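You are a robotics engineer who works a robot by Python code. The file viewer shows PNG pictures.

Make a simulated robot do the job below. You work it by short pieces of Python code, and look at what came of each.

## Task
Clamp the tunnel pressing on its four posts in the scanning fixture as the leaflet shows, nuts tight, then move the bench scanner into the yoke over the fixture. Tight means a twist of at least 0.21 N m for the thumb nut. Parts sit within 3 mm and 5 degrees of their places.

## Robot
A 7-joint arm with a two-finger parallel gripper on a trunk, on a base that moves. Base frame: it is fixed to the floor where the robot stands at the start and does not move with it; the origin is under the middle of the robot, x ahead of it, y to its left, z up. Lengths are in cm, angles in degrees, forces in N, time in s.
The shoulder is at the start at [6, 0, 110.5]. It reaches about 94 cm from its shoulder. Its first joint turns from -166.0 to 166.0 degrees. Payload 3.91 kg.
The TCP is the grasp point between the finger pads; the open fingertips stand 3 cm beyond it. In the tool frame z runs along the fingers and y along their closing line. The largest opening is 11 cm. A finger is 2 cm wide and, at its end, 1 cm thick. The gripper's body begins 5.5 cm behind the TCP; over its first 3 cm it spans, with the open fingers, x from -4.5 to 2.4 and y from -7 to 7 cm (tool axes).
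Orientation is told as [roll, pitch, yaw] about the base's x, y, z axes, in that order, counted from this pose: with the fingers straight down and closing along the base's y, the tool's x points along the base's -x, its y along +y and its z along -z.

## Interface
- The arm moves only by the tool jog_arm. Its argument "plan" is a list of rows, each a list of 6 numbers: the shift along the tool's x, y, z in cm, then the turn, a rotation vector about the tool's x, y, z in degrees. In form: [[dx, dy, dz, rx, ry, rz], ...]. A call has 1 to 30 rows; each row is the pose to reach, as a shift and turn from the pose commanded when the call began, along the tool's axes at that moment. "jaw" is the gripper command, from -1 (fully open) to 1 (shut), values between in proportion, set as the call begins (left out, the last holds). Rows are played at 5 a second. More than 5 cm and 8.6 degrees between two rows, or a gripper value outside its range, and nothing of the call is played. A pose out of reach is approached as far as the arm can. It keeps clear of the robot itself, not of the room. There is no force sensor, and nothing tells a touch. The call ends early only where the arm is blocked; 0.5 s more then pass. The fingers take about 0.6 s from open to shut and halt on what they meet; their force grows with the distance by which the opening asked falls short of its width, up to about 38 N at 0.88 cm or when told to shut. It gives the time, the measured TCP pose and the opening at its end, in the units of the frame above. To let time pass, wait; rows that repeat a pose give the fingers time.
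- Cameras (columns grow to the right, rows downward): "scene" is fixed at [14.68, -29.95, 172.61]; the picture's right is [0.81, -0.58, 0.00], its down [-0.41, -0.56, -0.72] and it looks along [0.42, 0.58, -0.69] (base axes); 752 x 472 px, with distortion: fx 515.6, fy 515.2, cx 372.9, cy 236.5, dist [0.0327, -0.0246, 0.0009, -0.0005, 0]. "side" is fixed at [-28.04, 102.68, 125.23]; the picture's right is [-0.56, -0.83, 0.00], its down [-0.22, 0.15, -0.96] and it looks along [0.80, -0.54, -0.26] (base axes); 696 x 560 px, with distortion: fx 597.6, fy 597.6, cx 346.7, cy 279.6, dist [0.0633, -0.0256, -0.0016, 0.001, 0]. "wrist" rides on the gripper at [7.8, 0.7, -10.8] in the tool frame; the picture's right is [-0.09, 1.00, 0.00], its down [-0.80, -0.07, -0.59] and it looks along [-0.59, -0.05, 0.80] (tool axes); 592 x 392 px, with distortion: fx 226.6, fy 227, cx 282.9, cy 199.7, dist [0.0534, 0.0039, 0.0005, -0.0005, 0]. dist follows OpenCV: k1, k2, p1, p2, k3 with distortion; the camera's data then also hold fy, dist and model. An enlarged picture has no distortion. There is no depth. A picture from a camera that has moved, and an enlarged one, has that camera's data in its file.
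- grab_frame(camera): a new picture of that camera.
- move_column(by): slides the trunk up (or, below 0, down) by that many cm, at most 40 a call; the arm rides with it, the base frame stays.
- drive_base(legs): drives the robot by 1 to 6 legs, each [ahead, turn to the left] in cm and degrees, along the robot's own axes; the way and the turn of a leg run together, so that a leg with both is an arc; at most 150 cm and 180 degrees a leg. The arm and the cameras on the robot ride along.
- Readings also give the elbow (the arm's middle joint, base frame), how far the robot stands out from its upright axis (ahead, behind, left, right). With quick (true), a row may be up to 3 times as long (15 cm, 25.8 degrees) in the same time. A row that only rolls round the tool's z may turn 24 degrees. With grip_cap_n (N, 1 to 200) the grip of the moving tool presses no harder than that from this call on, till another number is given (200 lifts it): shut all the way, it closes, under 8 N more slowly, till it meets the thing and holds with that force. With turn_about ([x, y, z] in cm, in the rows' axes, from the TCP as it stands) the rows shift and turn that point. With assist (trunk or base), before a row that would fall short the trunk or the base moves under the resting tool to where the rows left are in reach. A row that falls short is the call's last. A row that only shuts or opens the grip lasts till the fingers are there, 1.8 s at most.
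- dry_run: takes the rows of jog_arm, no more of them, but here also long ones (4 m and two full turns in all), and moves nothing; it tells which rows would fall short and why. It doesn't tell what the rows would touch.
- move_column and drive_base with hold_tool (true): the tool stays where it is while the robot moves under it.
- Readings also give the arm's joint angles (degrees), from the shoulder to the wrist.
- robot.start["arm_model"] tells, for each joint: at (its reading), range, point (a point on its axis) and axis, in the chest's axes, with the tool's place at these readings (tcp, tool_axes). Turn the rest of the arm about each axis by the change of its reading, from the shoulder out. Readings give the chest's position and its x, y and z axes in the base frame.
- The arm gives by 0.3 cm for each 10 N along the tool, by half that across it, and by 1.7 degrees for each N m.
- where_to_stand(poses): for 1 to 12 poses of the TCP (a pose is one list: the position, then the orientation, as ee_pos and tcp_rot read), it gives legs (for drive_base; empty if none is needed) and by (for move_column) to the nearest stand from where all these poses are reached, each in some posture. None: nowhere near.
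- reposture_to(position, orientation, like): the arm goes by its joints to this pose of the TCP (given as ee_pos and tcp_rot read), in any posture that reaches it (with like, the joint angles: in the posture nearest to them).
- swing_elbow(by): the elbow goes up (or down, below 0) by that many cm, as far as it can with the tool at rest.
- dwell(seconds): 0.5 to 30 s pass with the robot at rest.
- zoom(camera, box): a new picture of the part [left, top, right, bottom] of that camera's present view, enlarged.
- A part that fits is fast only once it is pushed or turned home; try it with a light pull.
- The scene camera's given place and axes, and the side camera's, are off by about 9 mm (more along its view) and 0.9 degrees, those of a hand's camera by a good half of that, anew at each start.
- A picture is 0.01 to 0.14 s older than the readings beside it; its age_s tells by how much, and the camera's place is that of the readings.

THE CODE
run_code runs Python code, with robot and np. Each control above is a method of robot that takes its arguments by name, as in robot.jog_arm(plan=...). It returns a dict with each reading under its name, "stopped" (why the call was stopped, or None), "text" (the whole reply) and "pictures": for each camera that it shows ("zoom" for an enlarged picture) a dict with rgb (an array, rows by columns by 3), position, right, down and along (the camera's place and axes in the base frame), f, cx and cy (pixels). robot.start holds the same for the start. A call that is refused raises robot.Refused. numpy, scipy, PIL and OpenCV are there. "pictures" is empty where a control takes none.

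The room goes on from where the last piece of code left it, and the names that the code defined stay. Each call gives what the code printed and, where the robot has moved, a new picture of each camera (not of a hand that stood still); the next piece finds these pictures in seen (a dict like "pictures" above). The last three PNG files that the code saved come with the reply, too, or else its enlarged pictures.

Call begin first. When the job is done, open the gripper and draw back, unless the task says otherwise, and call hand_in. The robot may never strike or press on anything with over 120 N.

Request:
begin()

```text
The code runs in /workdir/runs/start0.
clock: 0.0
ee_pos: [20.36, 44.17, 130.01]
tcp_rot: [0.0, 0.0, -0.2]
opening: 10.99
joint angles: [-67.1, 11.8, 6.2, 78.5, -1.3, 89.8, 73.2]
elbow: [9.96, 10.58, 146.88]
trunk travel left (down, up): [-55.0, 6.0]
robot x, y, heading: [-0.04, -0.13, -0.0]
stands out: [25.1, 25.0, 51.3, 25.8]
chest position: [-0.01, 0.02, 110.51]
chest axes: [[1.0, 0.0, 0.0], [0.0, 1.0, -0.0002], [0.0, 0.0002, 1.0]]
at 0 s; pictures: scene, wrist, side
```

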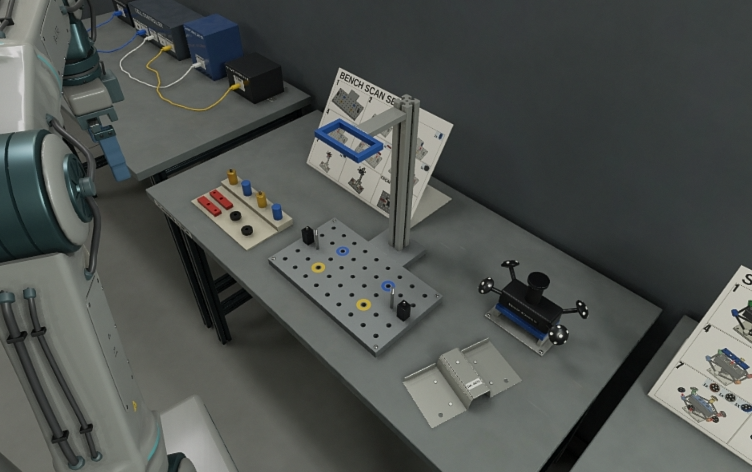

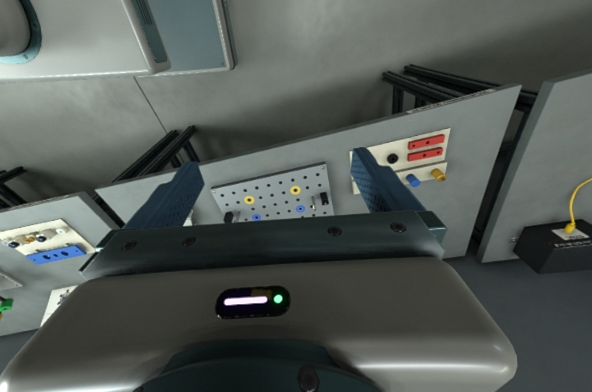

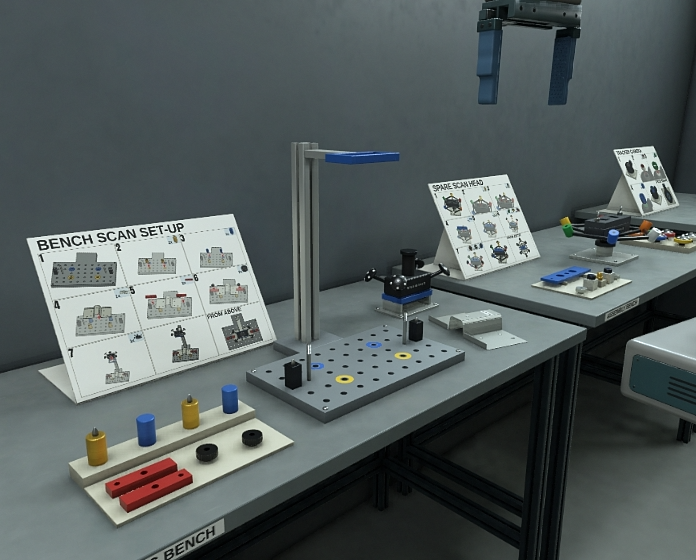

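```python
from PIL import Image
import cv2, json
print({k:(v if k not in ('pictures',) else None) for k,v in robot.start.items()})
def Z(cam,box,name=None):
    r=robot.zoom(camera=cam,box=box)
    p=r['pictures']['zoom']
    if name: Image.fromarray(p['rgb']).save(name)
    return p
p=Z('side',[20,205,280,405],'a.png')
print({k:v for k,v in p.items() if k!='rgb'},p['rgb'].shape)
p=Z('side',[30,240,150,330],'b.png')
p=Z('side',[140,215,260,305],'c.png')
```

```text
{'stopped': None, 'text': 'clock: 0.0\nee_pos: [20.36, 44.17, 130.01]\ntcp_rot: [0.0, 0.0, -0.2]\nopening: 10.99\njoint angles: [-67.1, 11.8, 6.2, 78.5, -1.3, 89.8, 73.2]\nelbow: [9.96, 10.58, 146.88]\ntrunk travel left (down, up): [-55.0, 6.0]\nrobot x, y, heading: [-0.04, -0.13, -0.0]\nstands out: [25.1, 25.0, 51.3, 25.8]\nchest position: [-0.01, 0.02, 110.51]\nchest axes: [[1.0, 0.0, 0.0], [0.0, 1.0, -0.0002], [0.0, 0.0002, 1.0]]', 'clock': 0.0, 'ee_pos': [20.36, 44.17, 130.01], 'tcp_rot': [0.0, 0.0, -0.2], 'opening': 10.99, 'joint angles': [-67.1, 11.8, 6.2, 78.5, -1.3, 89.8, 73.2], 'elbow': [9.96, 10.58, 146.88], 'trunk travel left (down, up)': [-55.0, 6.0], 'robot x, y, heading': [-0.04, -0.13, -0.0], 'stands out': [25.1, 25.0, 51.3, 25.8], 'chest position': [-0.01, 0.02, 110.51], 'chest axes': [[1.0, 0.0, 0.0], [0.0, 1.0, -0.0002], [0.0, 0.0002, 1.0]], 'pictures': None, 'arm_model': {'at': [-67.11, 11.83, 6.24, 78.47, -1.28, 89.76, 73.2], 'range': [[-164.0, 164.0], [-84.0, 118.0], [-147.0, 147.0], [2.0, 147.0], [-164.0, 164.0], [-115.0, 115.0], [-172.0, 172.0]], 'point': [[6.0, -0.02, -15.99], [6.0, -0.02, 0.01], [6.91, 2.13, 11.16], [10.08, 10.69, 36.43], [13.4, 21.41, 40.17], [20.27, 44.19, 40.07], [20.27, 44.2, 33.07]], 'axis': [[0.0, 0.0002, -1.0], [-0.9212, 0.389, 0.0001], [0.0798, 0.1887, 0.9788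], [-0.9571, 0.2887, 0.0223], [0.2887, 0.9574, -0.0039], [-0.9574, 0.2887, 0.0001], [0.0, 0.0003, -1.0]], 'slides': [False, False, False, False, False, False, False], 'tcp': [20.28, 44.2, 19.57], 'tool_axes': [[-1.0, -0.0002, 0.0], [-0.0002, 1.0, 0.0003], [0.0, 0.0003, -1.0]]}}
{'position': array([-28.04, 102.68, 125.23]), 'right': array([-0.5567, -0.8307,  0.    ]), 'down': array([-0.219 ,  0.1468, -0.9646]), 'along': array([ 0.8013, -0.537 , -0.2637]), 'f': 1628.2, 'cx': 877.2, 'cy': 211.7, 'age_s': 0.032} (562, 696, 3)
at 0 s; pictures: a.png, b.png, c.png
```

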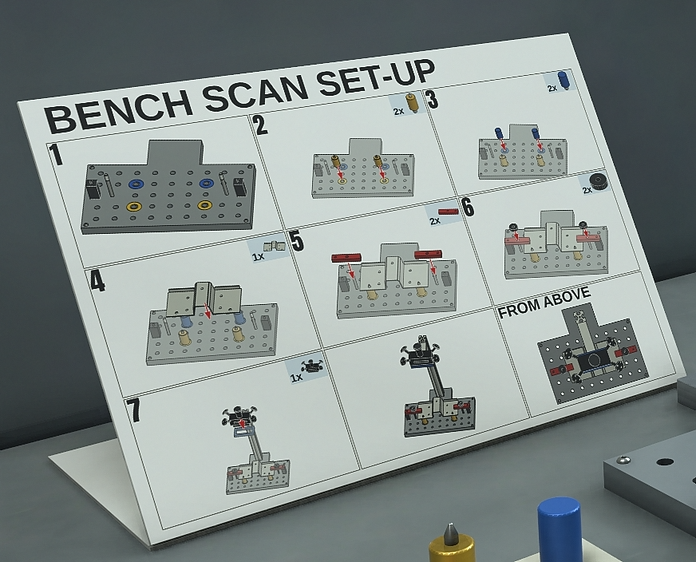

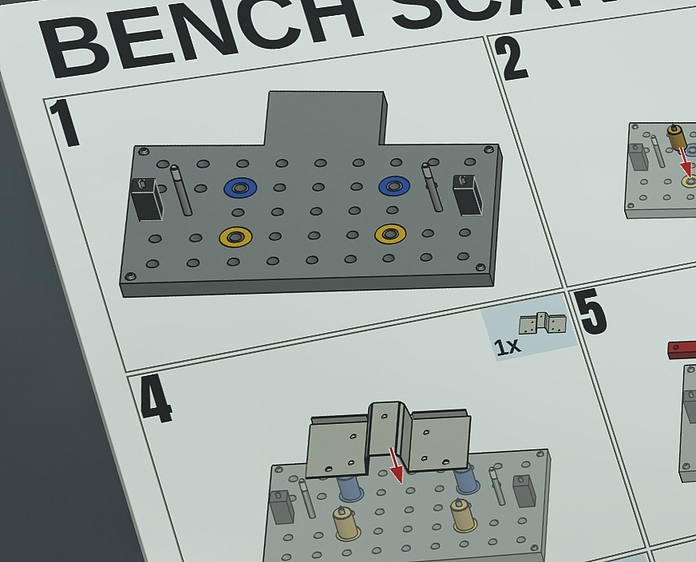

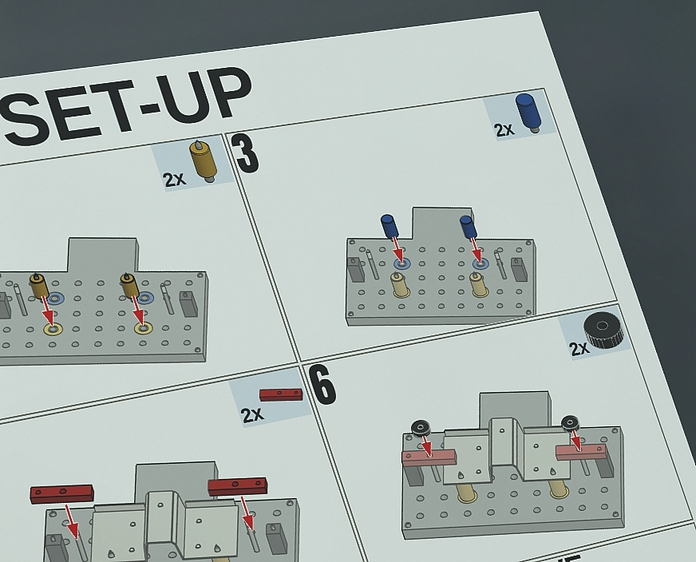

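```python
p=Z('side',[70,290,145,350],'a.png')
p=Z('side',[135,280,205,335],'b.png')
p=Z('side',[200,265,265,320],'c.png')
```

```text
at 0 s; pictures: a.png, b.png, c.png
```

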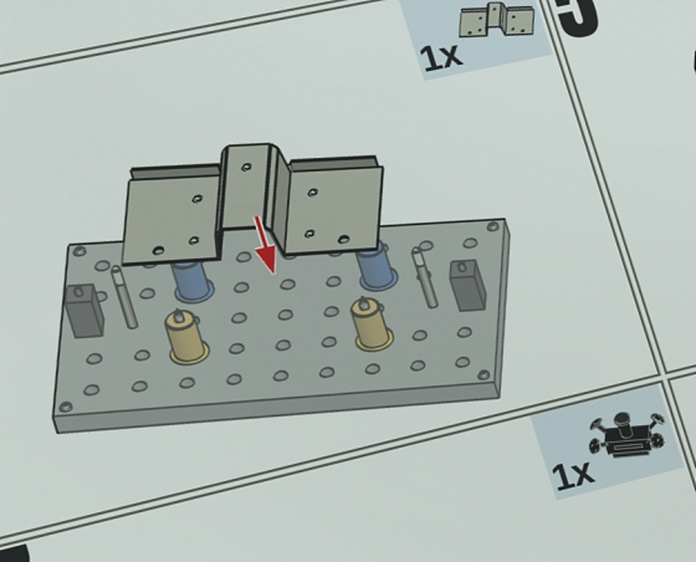

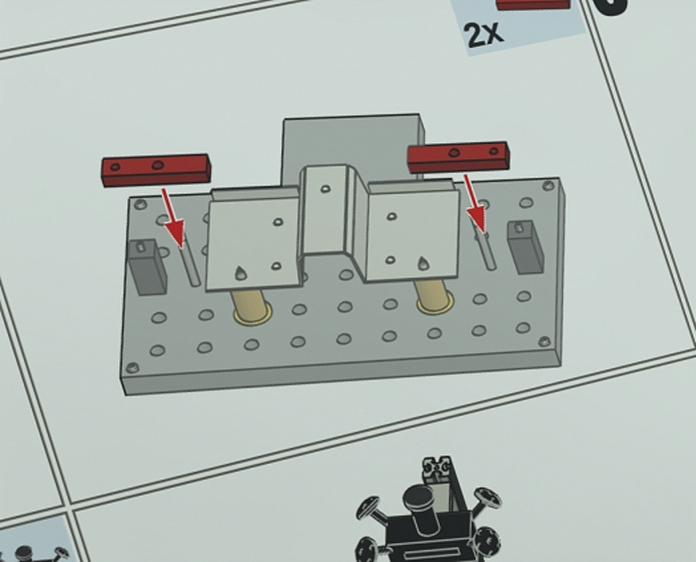

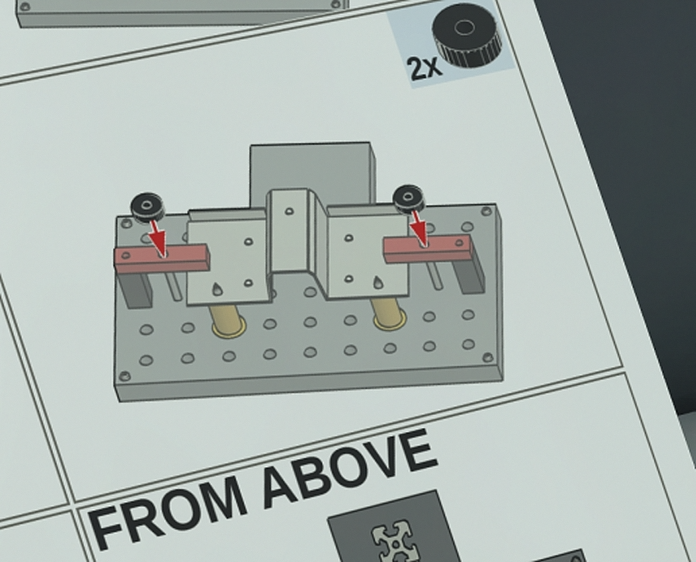

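```python
p=Z('side',[85,335,160,395],'a.png')
p=Z('side',[150,315,220,372],'b.png')
p=Z('side',[205,305,275,360],'c.png')
```

```text
at 0 s; pictures: a.png, b.png, c.png
```

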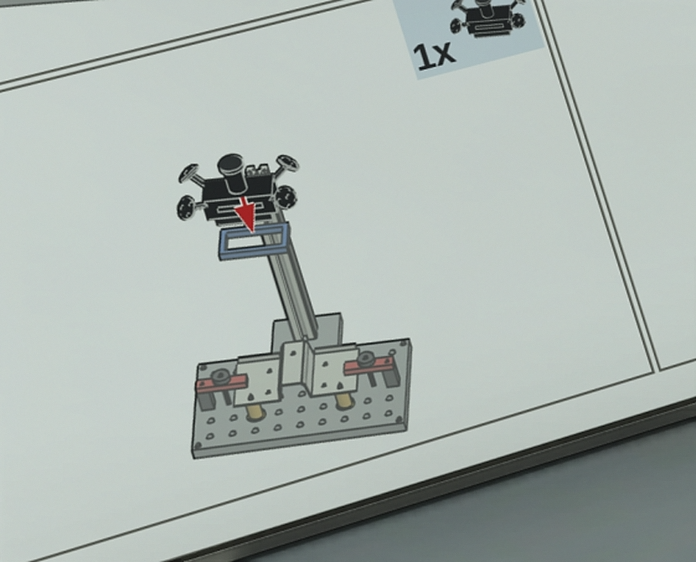

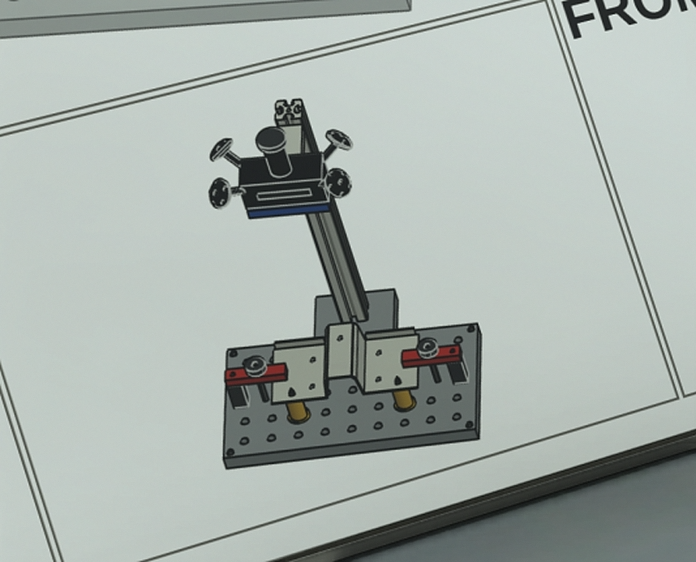

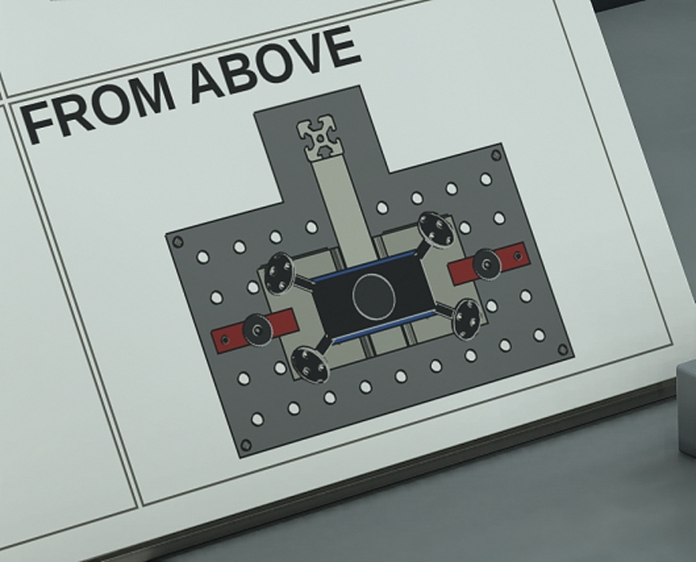

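```python
p=Z('scene',[185,160,305,260],'a.png')
p=Z('scene',[260,205,450,365],'b.png')
p=Z('scene',[390,245,610,440],'c.png')
```

```text
at 0 s; pictures: a.png, b.png, c.png
```

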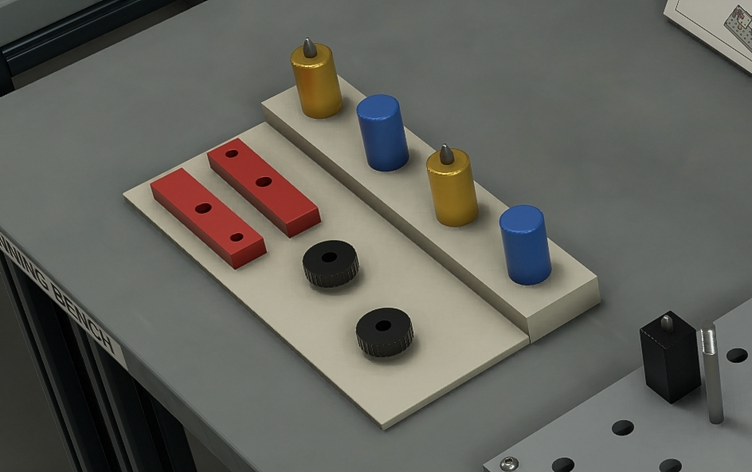

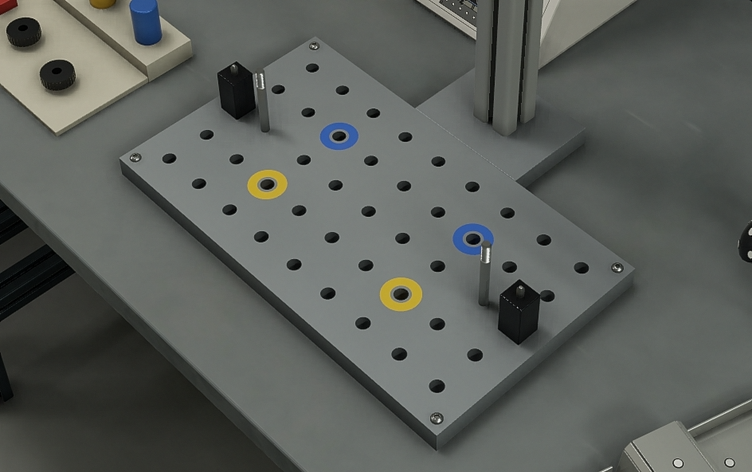

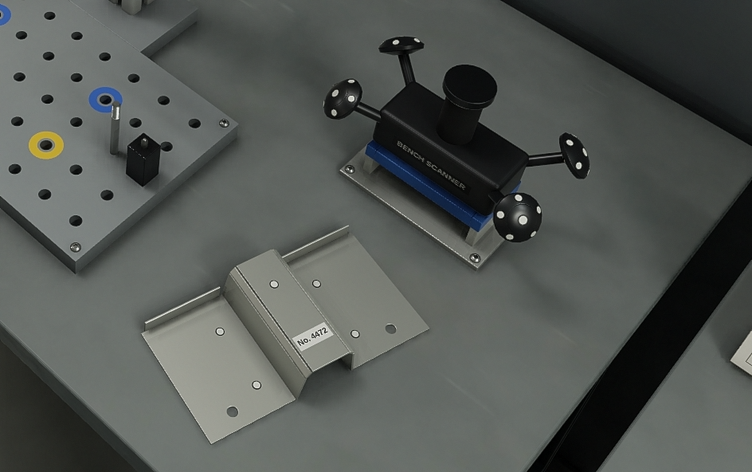

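```python
ZS={}
ZS['side_tray']=Z('side',[60,375,300,535],'a.png')
ZS['side_plate']=Z('side',[240,295,480,430],'b.png')
ZS['side_scan']=Z('side',[355,235,545,360],'c.png')
ZS['scene_tray']=Z('scene',[185,160,305,260])
ZS['scene_plate']=Z('scene',[260,205,450,365])
ZS['scene_scan']=Z('scene',[390,245,610,440])
for k,p in ZS.items(): print(k,{a:b for a,b in p.items() if a!='rgb'},p['rgb'].shape)
print({k:{a:b for a,b in v.items() if a!='rgb'} for k,v in robot.start['pictures'].items()})
```

```text
side_tray {'position': array([-28.04, 102.68, 125.23]), 'right': array([-0.5567, -0.8307,  0.    ]), 'down': array([-0.219 ,  0.1468, -0.9646]), 'along': array([ 0.8013, -0.537 , -0.2637]), 'f': 1756.0, 'cx': 832.1, 'cy': -229.8, 'age_s': 0.032} (562, 696, 3)
side_plate {'position': array([-28.04, 102.68, 125.23]), 'right': array([-0.5567, -0.8307,  0.    ]), 'down': array([-0.219 ,  0.1468, -0.9646]), 'along': array([ 0.8013, -0.537 , -0.2637]), 'f': 1738.0, 'cx': 309.7, 'cy': 40.4, 'age_s': 0.032} (562, 696, 3)
side_scan {'position': array([-28.04, 102.68, 125.23]), 'right': array([-0.5567, -0.8307,  0.    ]), 'down': array([-0.219 ,  0.1468, -0.9646]), 'along': array([ 0.8013, -0.537 , -0.2637]), 'f': 2206.4, 'cx': -30.8, 'cy': 214.8, 'age_s': 0.032} (562, 696, 3)
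scene_tray {'position': array([ 14.68, -29.95, 172.61]), 'right': array([ 0.8111, -0.5849,  0.    ]), 'down': array([-0.406 , -0.563 , -0.7198]), 'along': array([ 0.421 ,  0.5838, -0.6942]), 'f': 2432.1, 'cx': 977.2, 'cy': 360.8, 'age_s': 0.029} (472, 752, 3)
scene_plate {'position': array([ 14.68, -29.95, 172.61]), 'right': array([ 0.8111, -0.5849,  0.    ]), 'down': array([-0.406 , -0.563 , -0.7198]), 'along': array([ 0.421 ,  0.5838, -0.6942]), 'f': 1522.2, 'cx': 428.4, 'cy': 92.9, 'age_s': 0.029} (472, 752, 3)
scene_scan {'position': array([ 14.68, -29.95, 172.61]), 'right': array([ 0.8111, -0.5849,  0.    ]), 'down': array([-0.406 , -0.563 , -0.7198]), 'along': array([ 0.421 ,  0.5838, -0.6942]), 'f': 1252.5, 'cx': 68.6, 'cy': -20.4, 'age_s': 0.029} (472, 752, 3)
{'scene': {'position': array([ 14.68, -29.95, 172.61]), 'right': array([ 0.8111, -0.5849,  0.    ]), 'down': array([-0.406 , -0.563 , -0.7198]), 'along': array([ 0.421 ,  0.5838, -0.6942]), 'f': 515.6, 'cx': 372.9, 'cy': 236.5, 'fy': 515.2, 'dist': array([ 0.0327, -0.0246,  0.0009, -0.0005,  0.    ]), 'model': 'radial', 'age_s': 0.029}, 'wrist': {'position': array([ 12.5 ,  45.03, 140.85]), 'right': array([0.0874, 0.9961, 0.0011]), 'down': array([ 0.8013, -0.071 ,  0.5941]), 'along': array([ 0.5919, -0.0511, -0.8044]), 'f': 226.6, 'cx': 282.9, 'cy': 199.7, 'fy': 227.0, 'dist': array([ 0.0534,  0.0039,  0.0005, -0.0005,  0.    ]), 'model': 'radial', 'age_s': 0.024}, 'side': {'position': array([-28.04, 102.68, 125.23]), 'right': array([-0.5567, -0.8307,  0.    ]), 'down': array([-0.219 ,  0.1468, -0.9646]), 'along': array([ 0.8013, -0.537 , -0.2637]), 'f': 597.6, 'cx': 346.7, 'cy': 279.6, 'fy': 597.6, 'dist': array([ 0.0633, -0.0256, -0.0016,  0.001 ,  0.    ]), 'model': 'radial', 'age_s': 0.032}}
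at 0 s; pictures: a.png, b.png, c.png
```

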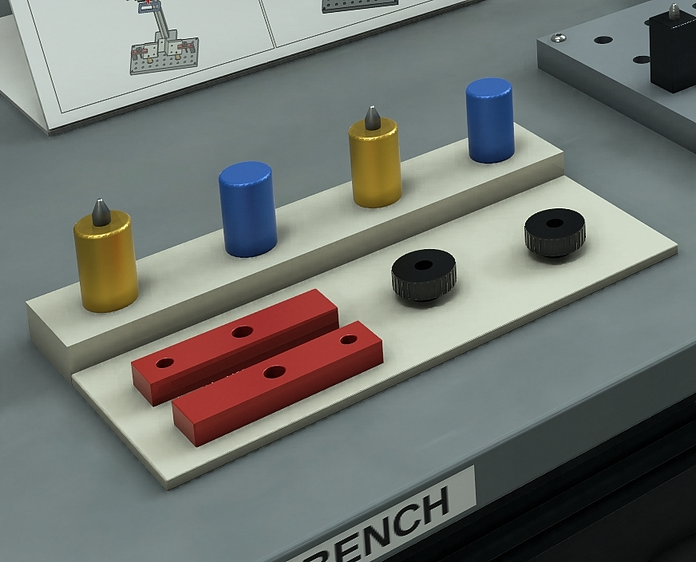

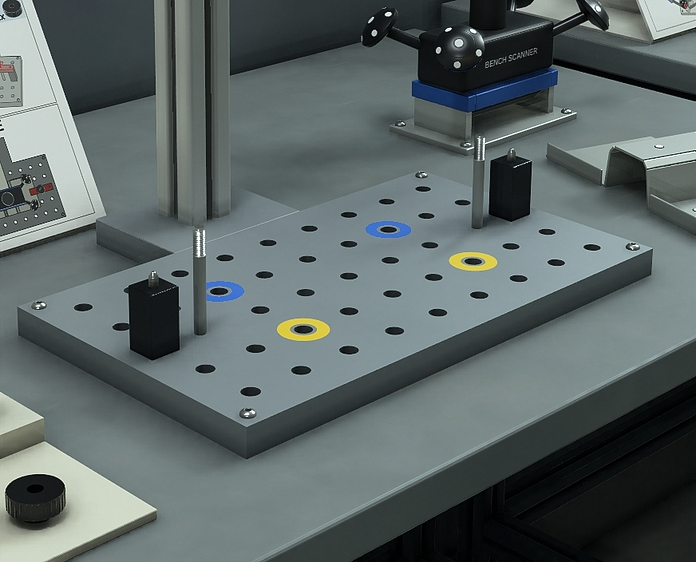

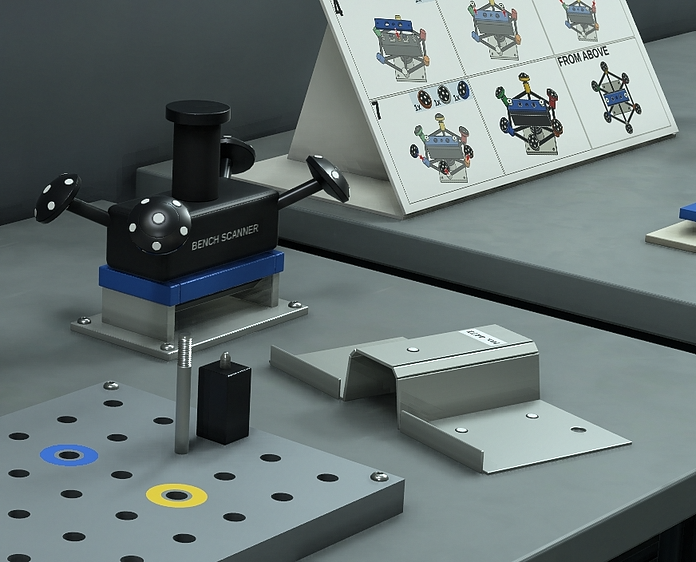

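```python
from scipy.spatial.transform import Rotation as Rot
from scipy.optimize import least_squares
np.set_printoptions(precision=2,suppress=True,linewidth=160)
def ray(p,uv):
    u,v=uv
    if 'dist' in p:
        K=np.array([[p['f'],0,p['cx']],[0,p.get('fy',p['f']),p['cy']],[0,0,1.]])
        x,y=cv2.undistortPoints(np.array([[[u,v]]],float),K,np.array(p['dist'],float))[0,0]
    else:
        x,y=(u-p['cx'])/p['f'],(v-p['cy'])/p['f']
    d=np.array(p['right'])*x+np.array(p['down'])*y+np.array(p['along'])
    return np.array(p['position'],float),d/np.linalg.norm(d)
def proj(p,X):
    X=np.atleast_2d(np.array(X,float))-p['position']
    c=np.stack([X@p['right'],X@p['down'],X@p['along']],1)
    x,y=c[:,0]/c[:,2],c[:,1]/c[:,2]
    if 'dist' in p:
        k1,k2,p1,p2,k3=p['dist']; r2=x*x+y*y; s=1+k1*r2+k2*r2**2+k3*r2**3
        x,y=x*s+2*p1*x*y+p2*(r2+2*x*x), y*s+p1*(r2+2*y*y)+2*p2*x*y
    return np.stack([p['f']*x+p['cx'],p.get('fy',p['f'])*y+p['cy']],1).squeeze()
def tri(obs):
    A=np.zeros((3,3));b=np.zeros(3);rs=[]
    for p,uv in obs:
        o,d=ray(p,uv);M=np.eye(3)-np.outer(d,d);A+=M;b+=M@o;rs.append((o,M))
    X=np.linalg.solve(A,b)
    return X,max(np.linalg.norm(M@(X-o)) for o,M in rs)
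def onz(p,uv,z):
    o,d=ray(p,uv);return o+d*(z-o[2])/d[2]
sp,dp=ZS['scene_plate'],ZS['side_plate']
pts={'yelL':((267,184),(303,329)),'yelR':((401,294),(472,261)),'bluL':((339,136),(219,291)),'bluR':((473,239),(388,229)),
'scrFL':((135,157),(247,412)),'scrFR':((436,418),(633,246)),'scrBL':((314,46),(39,305)),'scrBR':((617,268),(421,175)),
'studLtop':((259,73),(199,229)),'studRtop':((486,243),(480,137)),'pinL':((235,64),(153,272)),'pinR':((521,286),(512,149)),'studLbase':((265,130),(200,333)),'studRbase':((484,304),(477,227))}
for k,(a,b) in pts.items(): print(k,*tri([(sp,a),(dp,b)]))
st,dt=ZS['scene_tray'],ZS['side_tray']
pts={'Y1tip':((308,40),(100,199)),'Y2tip':((446,146),(372,106)),'B1':((378,108),(245,173)),'B2':((522,220),(489,88)),'N1':((329,257),(423,265)),'N2':((383,325),(554,222)),'S1c':((263,181),(242,331)),'S1e':((231,153),(164,362)),'S2c':((203,208),(273,371)),'S2e':((236,237),(347,339))}
for k,(a,b) in pts.items(): print(k,*tri([(st,a),(dt,b)]))
ss,ds=ZS['scene_scan'],ZS['side_scan']
pts={'knob':((470,83),(198,108)),'holeL':((232,411),(579,430)),'dotTop':((274,284),(413,349)),'cornL':((211,443),(633,442)),'cornL2':((142,333),(485,473))}
for k,(a,b) in pts.items(): print(k,*tri([(ss,a),(ds,b)]))
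```

```text
yelL [54.25 47.74 79.43] 0.33561192490687447
yelR [56.9  31.99 79.26] 0.5345557178436148
bluL [62.24 49.   79.36] 0.35776366481357497
bluR [64.85 33.23 79.24] 0.5464526676732553
scrFL [46.65 56.61 79.67] 0.24388913134414028
scrFR [52.48 21.16 79.36] 0.6257381120573166
scrBL [66.6  59.81 79.47] 0.3062847550341842
scrBR [72.49 24.32 79.16] 0.6887927396638964
studLtop [57.39 53.23 86.2 ] 0.33588267619875567
studRtop [61.69 27.7  86.05] 0.45578551697779596
pinL [56.98 56.8  84.52] 0.16196249718342481
pinR [62.3  24.1  84.26] 0.5226225162289815
studLbase [57.42 53.28 79.37] 0.31889689313189845
studRbase [61.7  27.57 79.14] 0.6197401809262654
Y1tip [51.52 90.12 84.72] 0.028333221731221544
Y2tip [53.75 76.32 84.66] 0.0765010768542424
B1 [52.6  83.26 83.48] 0.024397735854763423
B2 [54.81 69.46 83.39] 0.1281371851300451
N1 [45.8  77.   79.72] 0.02261909295012333
N2 [45.84 70.01 79.74] 0.09309077078220761
S1c [45.56 85.81 79.47] 0.05759165558293505
S1e [45.07 89.37 79.48] 0.07394126153822292
S2c [41.67 85.56 79.48] 0.04752539657177443
S2e [42.21 82.03 79.47] 0.0165671089129736
knob [84.57  7.92 92.22] 0.7117833670027479
holeL [54.63  2.26 77.26] 0.8065075176903852
dotTop [63.52  7.62 80.88] 0.778890175606028
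cornL [51.46  1.16 77.29] 0.7940934412913182
cornL2 [53.02 12.06 77.24] 0.754860398722413
at 0 s; pictures: none, as the robot has not moved
```

```python
ZS['scene_yoke']=Z('scene',[300,85,440,175],'a.png')
ZS['side_yoke']=Z('side',[280,120,410,200],'b.png')
ZS['side_grip']=Z('side',[450,0,610,120],'c.png')
```

```text
at 0 s; pictures: a.png, b.png, c.png
```

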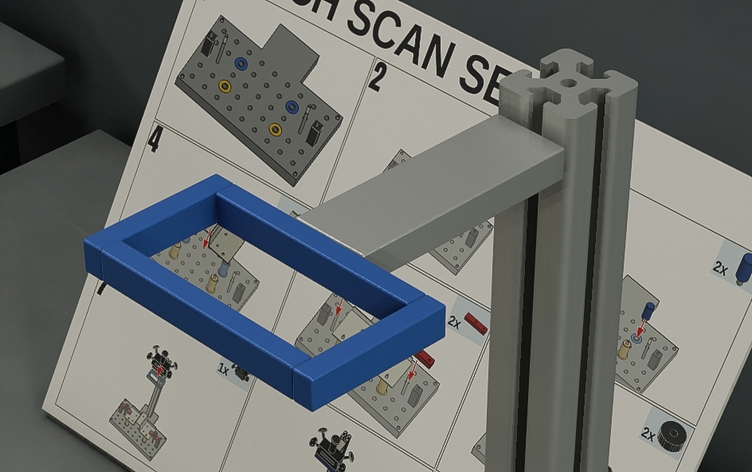

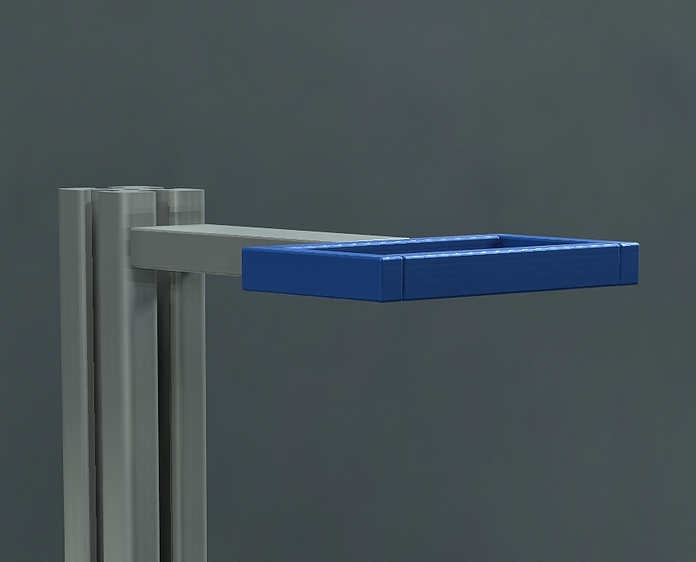

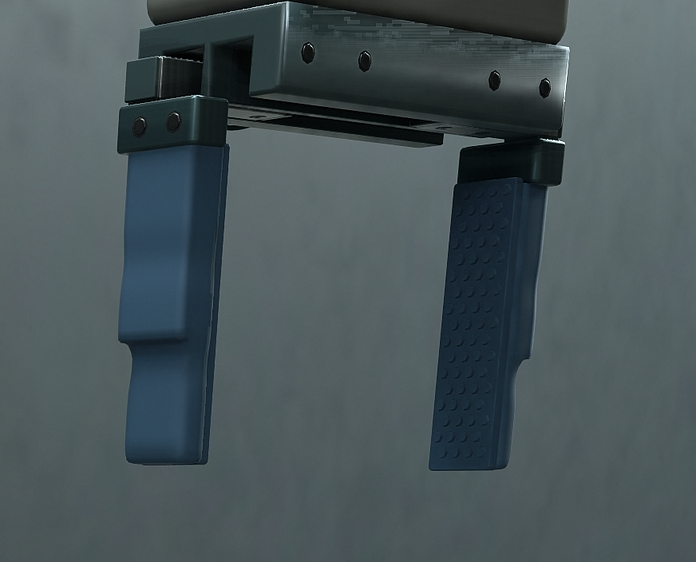

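```python
a,b=ZS['scene_yoke'],ZS['side_yoke']
pts={'FL':((84,239),(382,259)),'FR':((312,381),(638,244)),'BL':((217,174),(243,248)),'FLb':((86,271),(382,302)),'FRb':((312,411),(638,284)),'mast':((568,82),(133,188))}
for k,(u,v) in pts.items(): print(k,*tri([(a,u),(b,v)]))
for yaw in (9.5,):
    print(robot.where_to_stand(poses=[[51.5,90,84,0,0,yaw],[41.7,85.5,81,0,0,yaw+90],[54,47,84,0,0,yaw],[64.85,33,84,0,0,yaw],[61,4,82,0,0,yaw-40],[84.5,8,92,0,0,yaw],[59.5,40.5,124,0,0,yaw]])['text'])
```

```text
FL [ 55.45  45.74 118.7 ] 0.09599331045972148
FR [ 57.43  33.93 118.55] 0.2400629101130395
BL [ 61.9   46.75 118.7 ] 0.15110602030794726
FLb [ 55.42  45.74 117.37] 0.12025597239252642
FRb [ 57.4   33.94 117.27] 0.20970704371983168
mast [ 75.63  42.86 119.93] 0.24648945302023398
legs: [[0.0, 53.1], [37.5, 0.0], [0.0, -53.1]]
by: 0.0
at 0 s; pictures: scene, wrist, side
```

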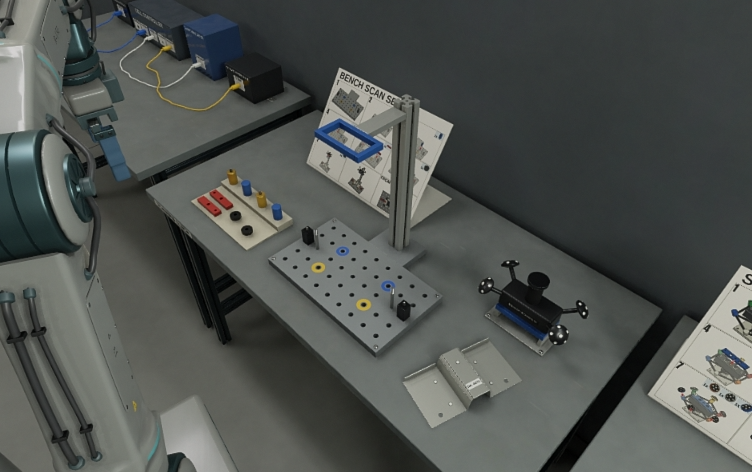

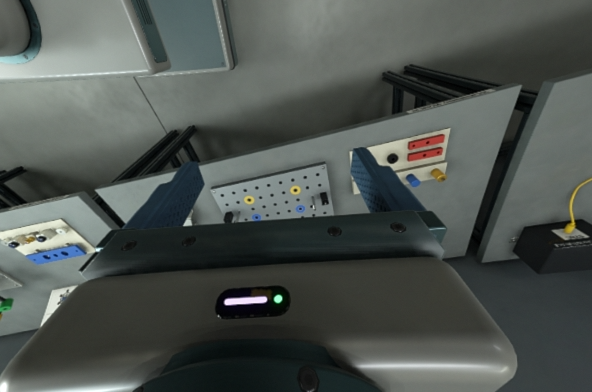

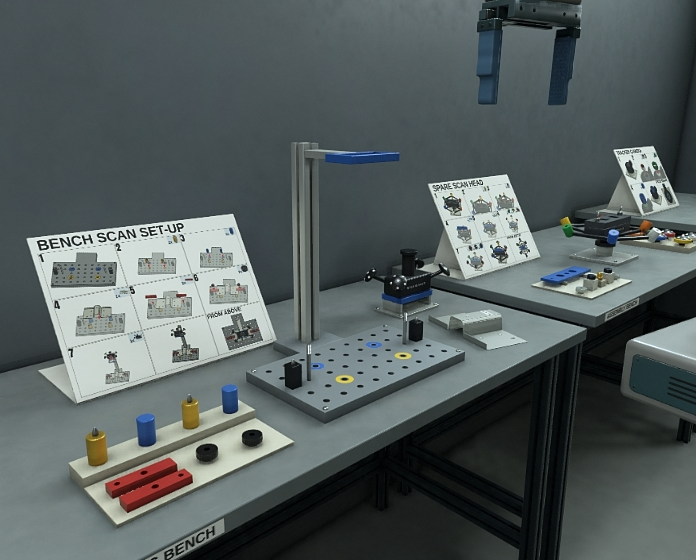

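```python
s=seen['scene'];d=seen['side']
for uv in [(147,189),(300,333),(440,470),(661,309),(317,112)]: print(uv,onz(s,uv,77.2))
for uv in [(586,327),(300,463),(140,545)]: print(uv,onz(d,uv,77.2))
Z('scene',[0,0,376,472],'a.png');Z('side',[520,280,696,500],'b.png');Z('wrist',[0,0,300,200],'c.png')
```

```text
(147, 189) [ 30.64 105.28  77.2 ]
(300, 333) [41.25 34.65 77.2 ]
(440, 470) [46.85 -6.08 77.2 ]
(661, 309) [112.47  -8.22  77.2 ]
(317, 112) [ 93.72 113.55  77.2 ]
(586, 327) [ 51.63 -18.15  77.2 ]
(300, 463) [38.85 65.91 77.2 ]
(140, 545) [34.62 89.43 77.2 ]
at 0 s; pictures: a.png, b.png, c.png
```

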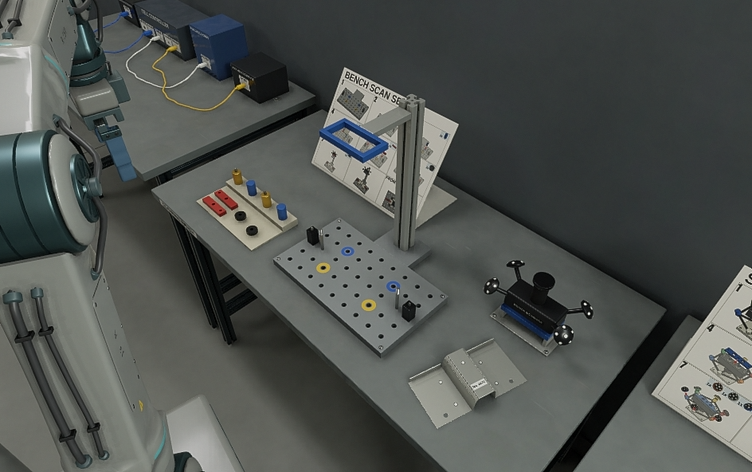

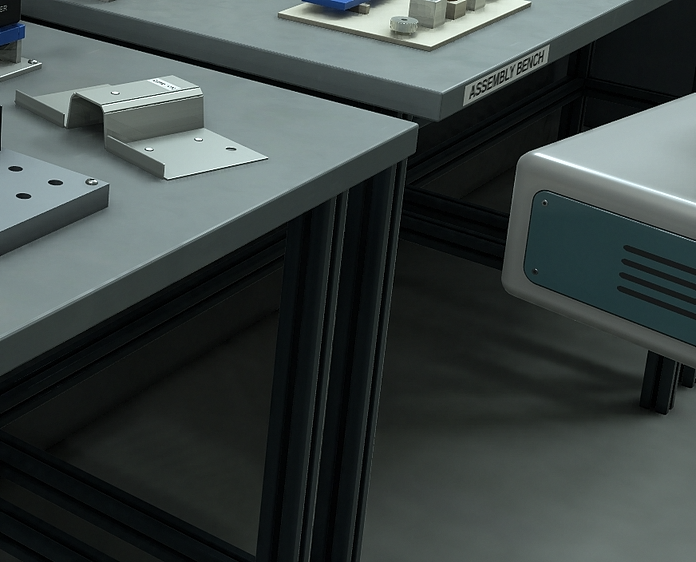

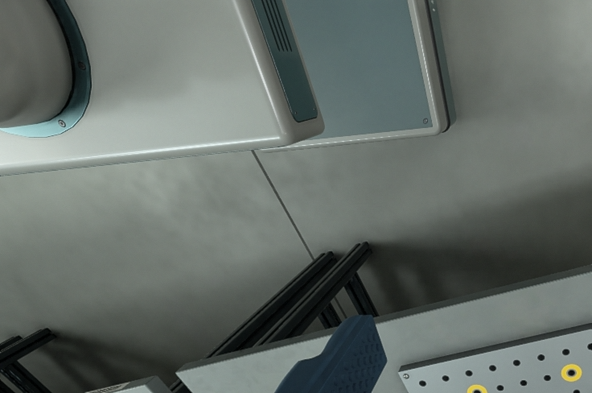

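```python
R0=np.diag([-1.,1,-1])
def Rm(rpy): return Rot.from_euler('xyz',rpy,degrees=True).as_matrix()@R0
def rpy(R): return Rot.from_matrix(R@R0).as_euler('xyz',degrees=True)
S={'r':robot.start}
def upd(r):
    if r.get('ee_pos') is not None: S['r']=r
    return r
def cur(): return np.array(S['r']['ee_pos'],float),Rm(S['r']['tcp_rot'])
def rep(r=None):
    r=r or S['r']; print('t',r['clock'],'pos',r['ee_pos'],'rot',r['tcp_rot'],'open',r['opening'],'q',r['joint angles'],'elb',r['elbow'],'STOP' if r['stopped'] else '',r['stopped'] or '')
def rows_to(wps,step=2.5,astep=6,p0=None,Rr=None):
    if p0 is None: p0,Rr=cur()
    rows=[];pa,Ra=p0,Rr
    for p,R in wps:
        p=np.array(p,float); rv=Rot.from_matrix(Ra.T@R).as_rotvec()
        n=int(max(1,np.ceil(np.linalg.norm(p-pa)/step-1e-6),np.ceil(np.degrees(np.linalg.norm(rv))/astep-1e-6)))
        for i in range(1,n+1):
            pi=pa+(p-pa)*i/n; Ri=Ra@Rot.from_rotvec(rv*i/n).as_matrix()
            rows.append((pi,Ri))
        pa,Ra=p,R
    return rows
def rel(rows,p0,Rr): return [[float(x) for x in list(Rr.T@(p-p0))+list(Rot.from_matrix(Rr.T@R).as_rotvec(degrees=True))] for p,R in rows]
def go(wps,step=2.5,astep=6,quiet=False,**kw):
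    p0,Rr=cur(); rows=rows_to(wps,step,astep,p0,Rr)
    while rows:
        ch,rows=rows[:28],rows[28:]
        r=upd(robot.jog_arm(plan=rel(ch,p0,Rr),**kw))
        if r['stopped']: print(r['text']); break
        p0,Rr=ch[-1]
    if not quiet: rep()
    return r
def mv(p,o=None,**kw):
    R=cur()[1] if o is None else (Rm([0,0,o]) if np.isscalar(o) else (Rm(o) if np.ndim(o)==1 else o))
    return go([(p,R)],**kw)
def dry(wps):
    p0,Rr=cur(); return robot.dry_run(plan=rel(rows_to(wps,20,40,p0,Rr),p0,Rr))['text']
r=go([([34,28,131],Rm([0,0,0])),([38,5,131],Rm([0,0,0]))],step=3.5)
print(r['text'])
```

```text
t 3.3 pos [38.09, 5.16, 131.04] rot [0.1, 0.0, -0.2] open 10.99 q [-37.8, -10.8, -23.7, 100.9, -4.2, 89.0, 14.5] elb [3.77, -3.68, 148.35]  
clock: 3.3
ee_pos: [38.09, 5.16, 131.04]
tcp_rot: [0.1, 0.0, -0.2]
opening: 10.99
joint angles: [-37.8, -10.8, -23.7, 100.9, -4.2, 89.0, 14.5]
elbow: [3.77, -3.68, 148.35]
joints allow a turn about the tool's z of: [160.0, -240.0]
trunk travel left (down, up): [-55.0, 6.0]
robot x, y, heading: [-0.04, -0.13, -0.0]
stands out: [42.8, 25.0, 26.7, 25.8]
chest position: [-0.02, 0.03, 110.49]
chest axes: [[1.0, -0.0001, 0.0001], [0.0001, 1.0, -0.0004], [-0.0001, 0.0004, 1.0]]
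at 3 s; pictures: scene, wrist, side
```

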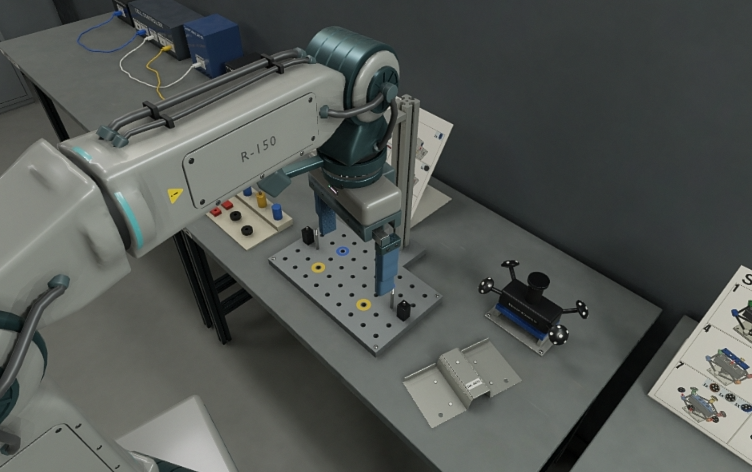

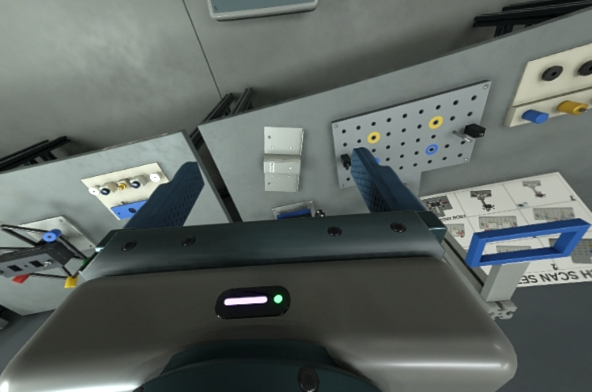

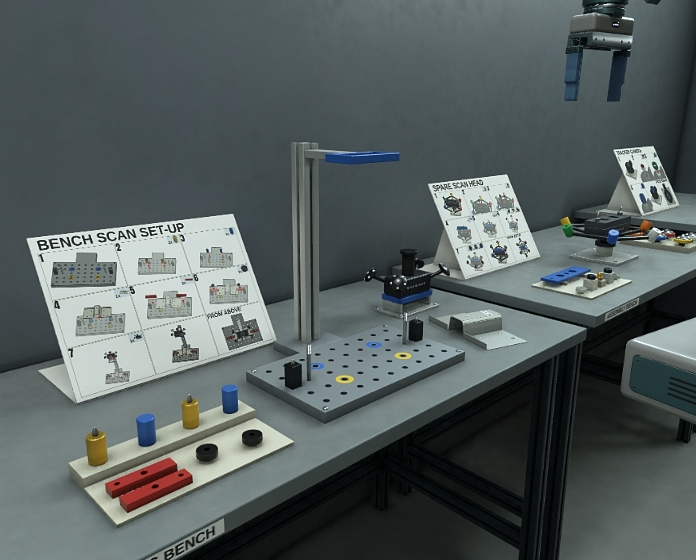

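```python
r=upd(robot.drive_base(legs=[[0,87],[42,0],[0,-77.5]]));print(r['text'])
```

```text
clock: 12.8
ee_pos: [38.93, 52.78, 131.18]
tcp_rot: [0.0, 0.0, 9.0]
opening: 10.99
joint angles: [-37.7, -10.8, -23.6, 100.9, -4.3, 89.0, 14.6]
elbow: [6.54, 38.89, 148.62]
trunk travel left (down, up): [-55.0, 6.0]
robot x, y, heading: [2.0, 42.0, 8.8]
stands out: [42.8, 25.5, 26.6, 25.8]
chest position: [2.18, 41.84, 110.55]
chest axes: [[0.9881, 0.1539, 0.0], [-0.1539, 0.9881, -0.0001], [0.0, 0.0001, 1.0]]
at 13 s; pictures: scene, wrist, side
```

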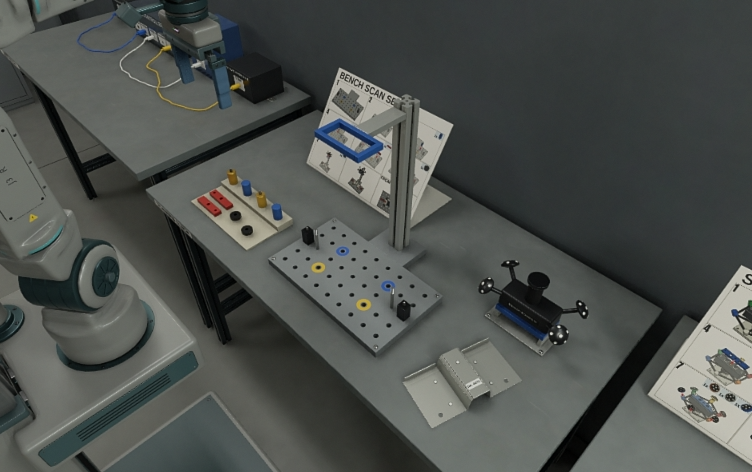

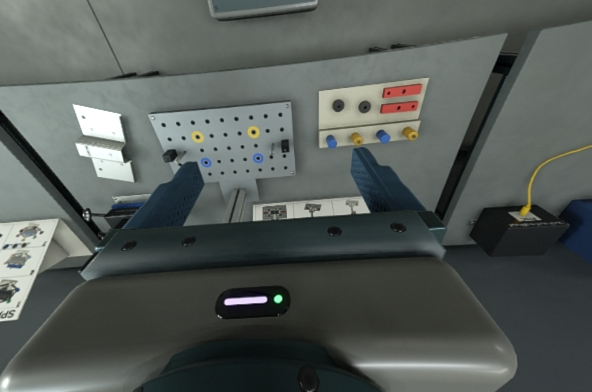

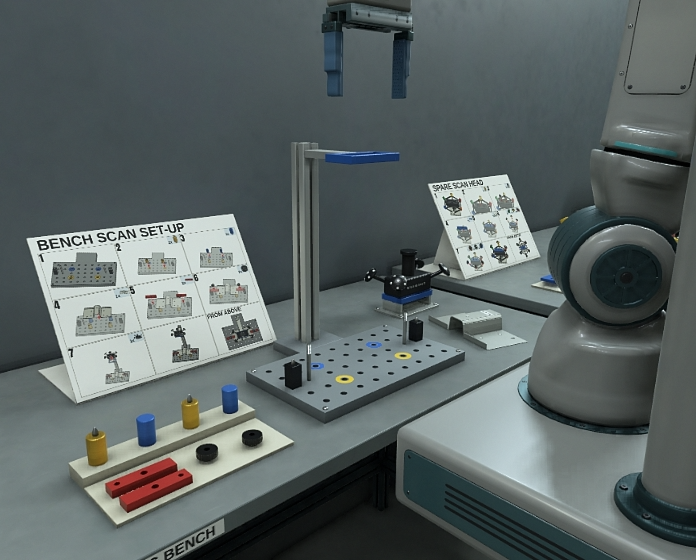

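```python
r=upd(robot.move_column(by=-30));print(r['text'])
```

```text
clock: 16.9
ee_pos: [39.03, 52.72, 101.2]
tcp_rot: [0.0, 0.0, 9.0]
opening: 10.99
joint angles: [-37.8, -10.7, -23.6, 101.2, -4.3, 88.7, 14.6]
elbow: [6.57, 39.23, 118.67]
trunk travel left (down, up): [-25.0, 36.0]
robot x, y, heading: [2.0, 42.0, 8.8]
stands out: [42.8, 25.5, 26.6, 25.8]
chest position: [2.26, 41.73, 80.68]
chest axes: [[0.9881, 0.1539, 0.0], [-0.1539, 0.9881, -0.0001], [0.0, 0.0001, 1.0]]
at 17 s; pictures: scene, wrist, side
```

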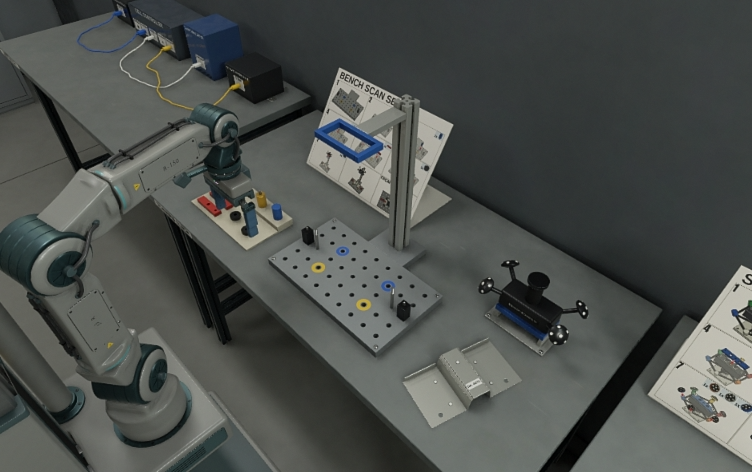

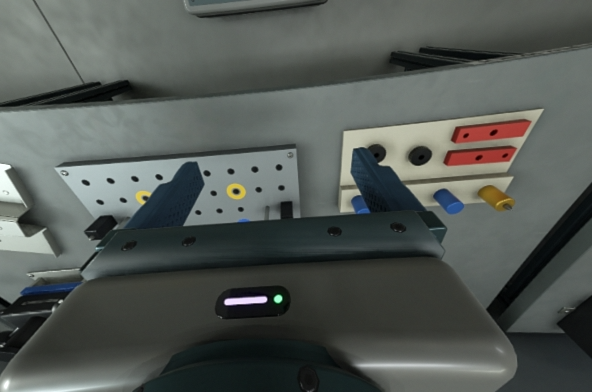

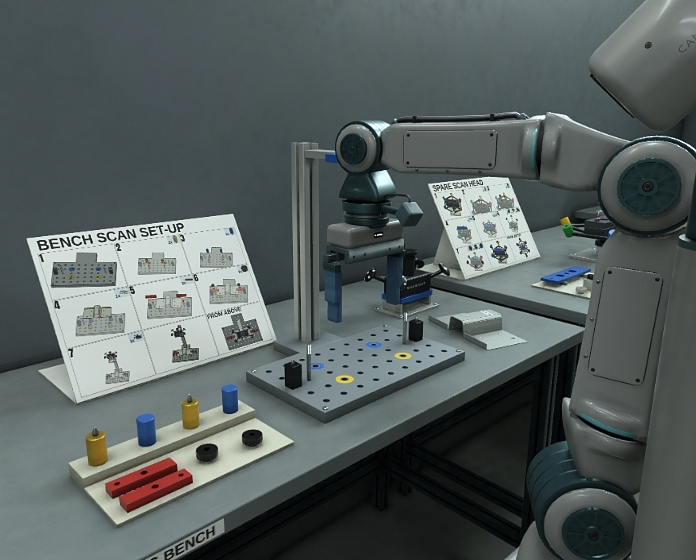

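```python
PL=dict(c=np.array([59.56,40.49]),a=9.4,z=79.3)
def P(u,v,z):
    a=np.radians(PL['a']);return np.array([PL['c'][0]+u*np.cos(a)-v*np.sin(a),PL['c'][1]+u*np.sin(a)+v*np.cos(a),z])
def toP(X):
    a=np.radians(PL['a']);d=np.array(X[:2])-PL['c'];return np.array([d[0]*np.cos(a)+d[1]*np.sin(a),-d[0]*np.sin(a)+d[1]*np.cos(a),X[2]])
def clear():
    p,R=cur();W=p-20.5*R[:,2];E=np.array(S['r']['elbow']);m=1e9
    for t in np.linspace(0,1,30):
        X=toP(W+(E-W)*t)
        for lo,hi in [((-3.3,-6,117.2),(3.3,6,118.8)),((3,-1.6,117.2),(15,1.6,118.8)),((14.2,-2.1,79),(18.4,2.1,120))]:
            m=min(m,np.linalg.norm(np.maximum(0,np.maximum(np.array(lo)-X,X-np.array(hi)))))
    return round(m,1)
def WZ(box=None,name=None):
    r=robot.zoom(camera='wrist',box=box) if box is not None else robot.grab_frame(camera='wrist')
    p=dict(r['pictures']['zoom' if box is not None else 'wrist'])
    upd(r); p['tp'],p['tR']=cur()
    if name: Image.fromarray(p['rgb']).save(name)
    return p
go([(P(-17,2,91),Rm([0,0,9.4])),(P(-4,0,89),Rm([0,0,9.4]))],step=2)
print(clear())
r=robot.zoom(camera='wrist',box=[120,0,460,225]);print(r['text'],r.keys())
```

```text
t 20.6 pos [55.54, 39.7, 88.91] rot [0.1, 0.1, 9.4] open 10.99 q [-21.6, 18.3, -43.3, 93.4, 13.0, 73.7, -24.5] elb [22.17, 47.6, 115.88]  
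7.8
1.79 times; it has an f, cx and cy of its own dict_keys(['stopped', 'text', '1.79 times; it has an f, cx and cy of its own', 'pictures'])
at 21 s; pictures: scene, wrist, side, 035_zoom.png
```

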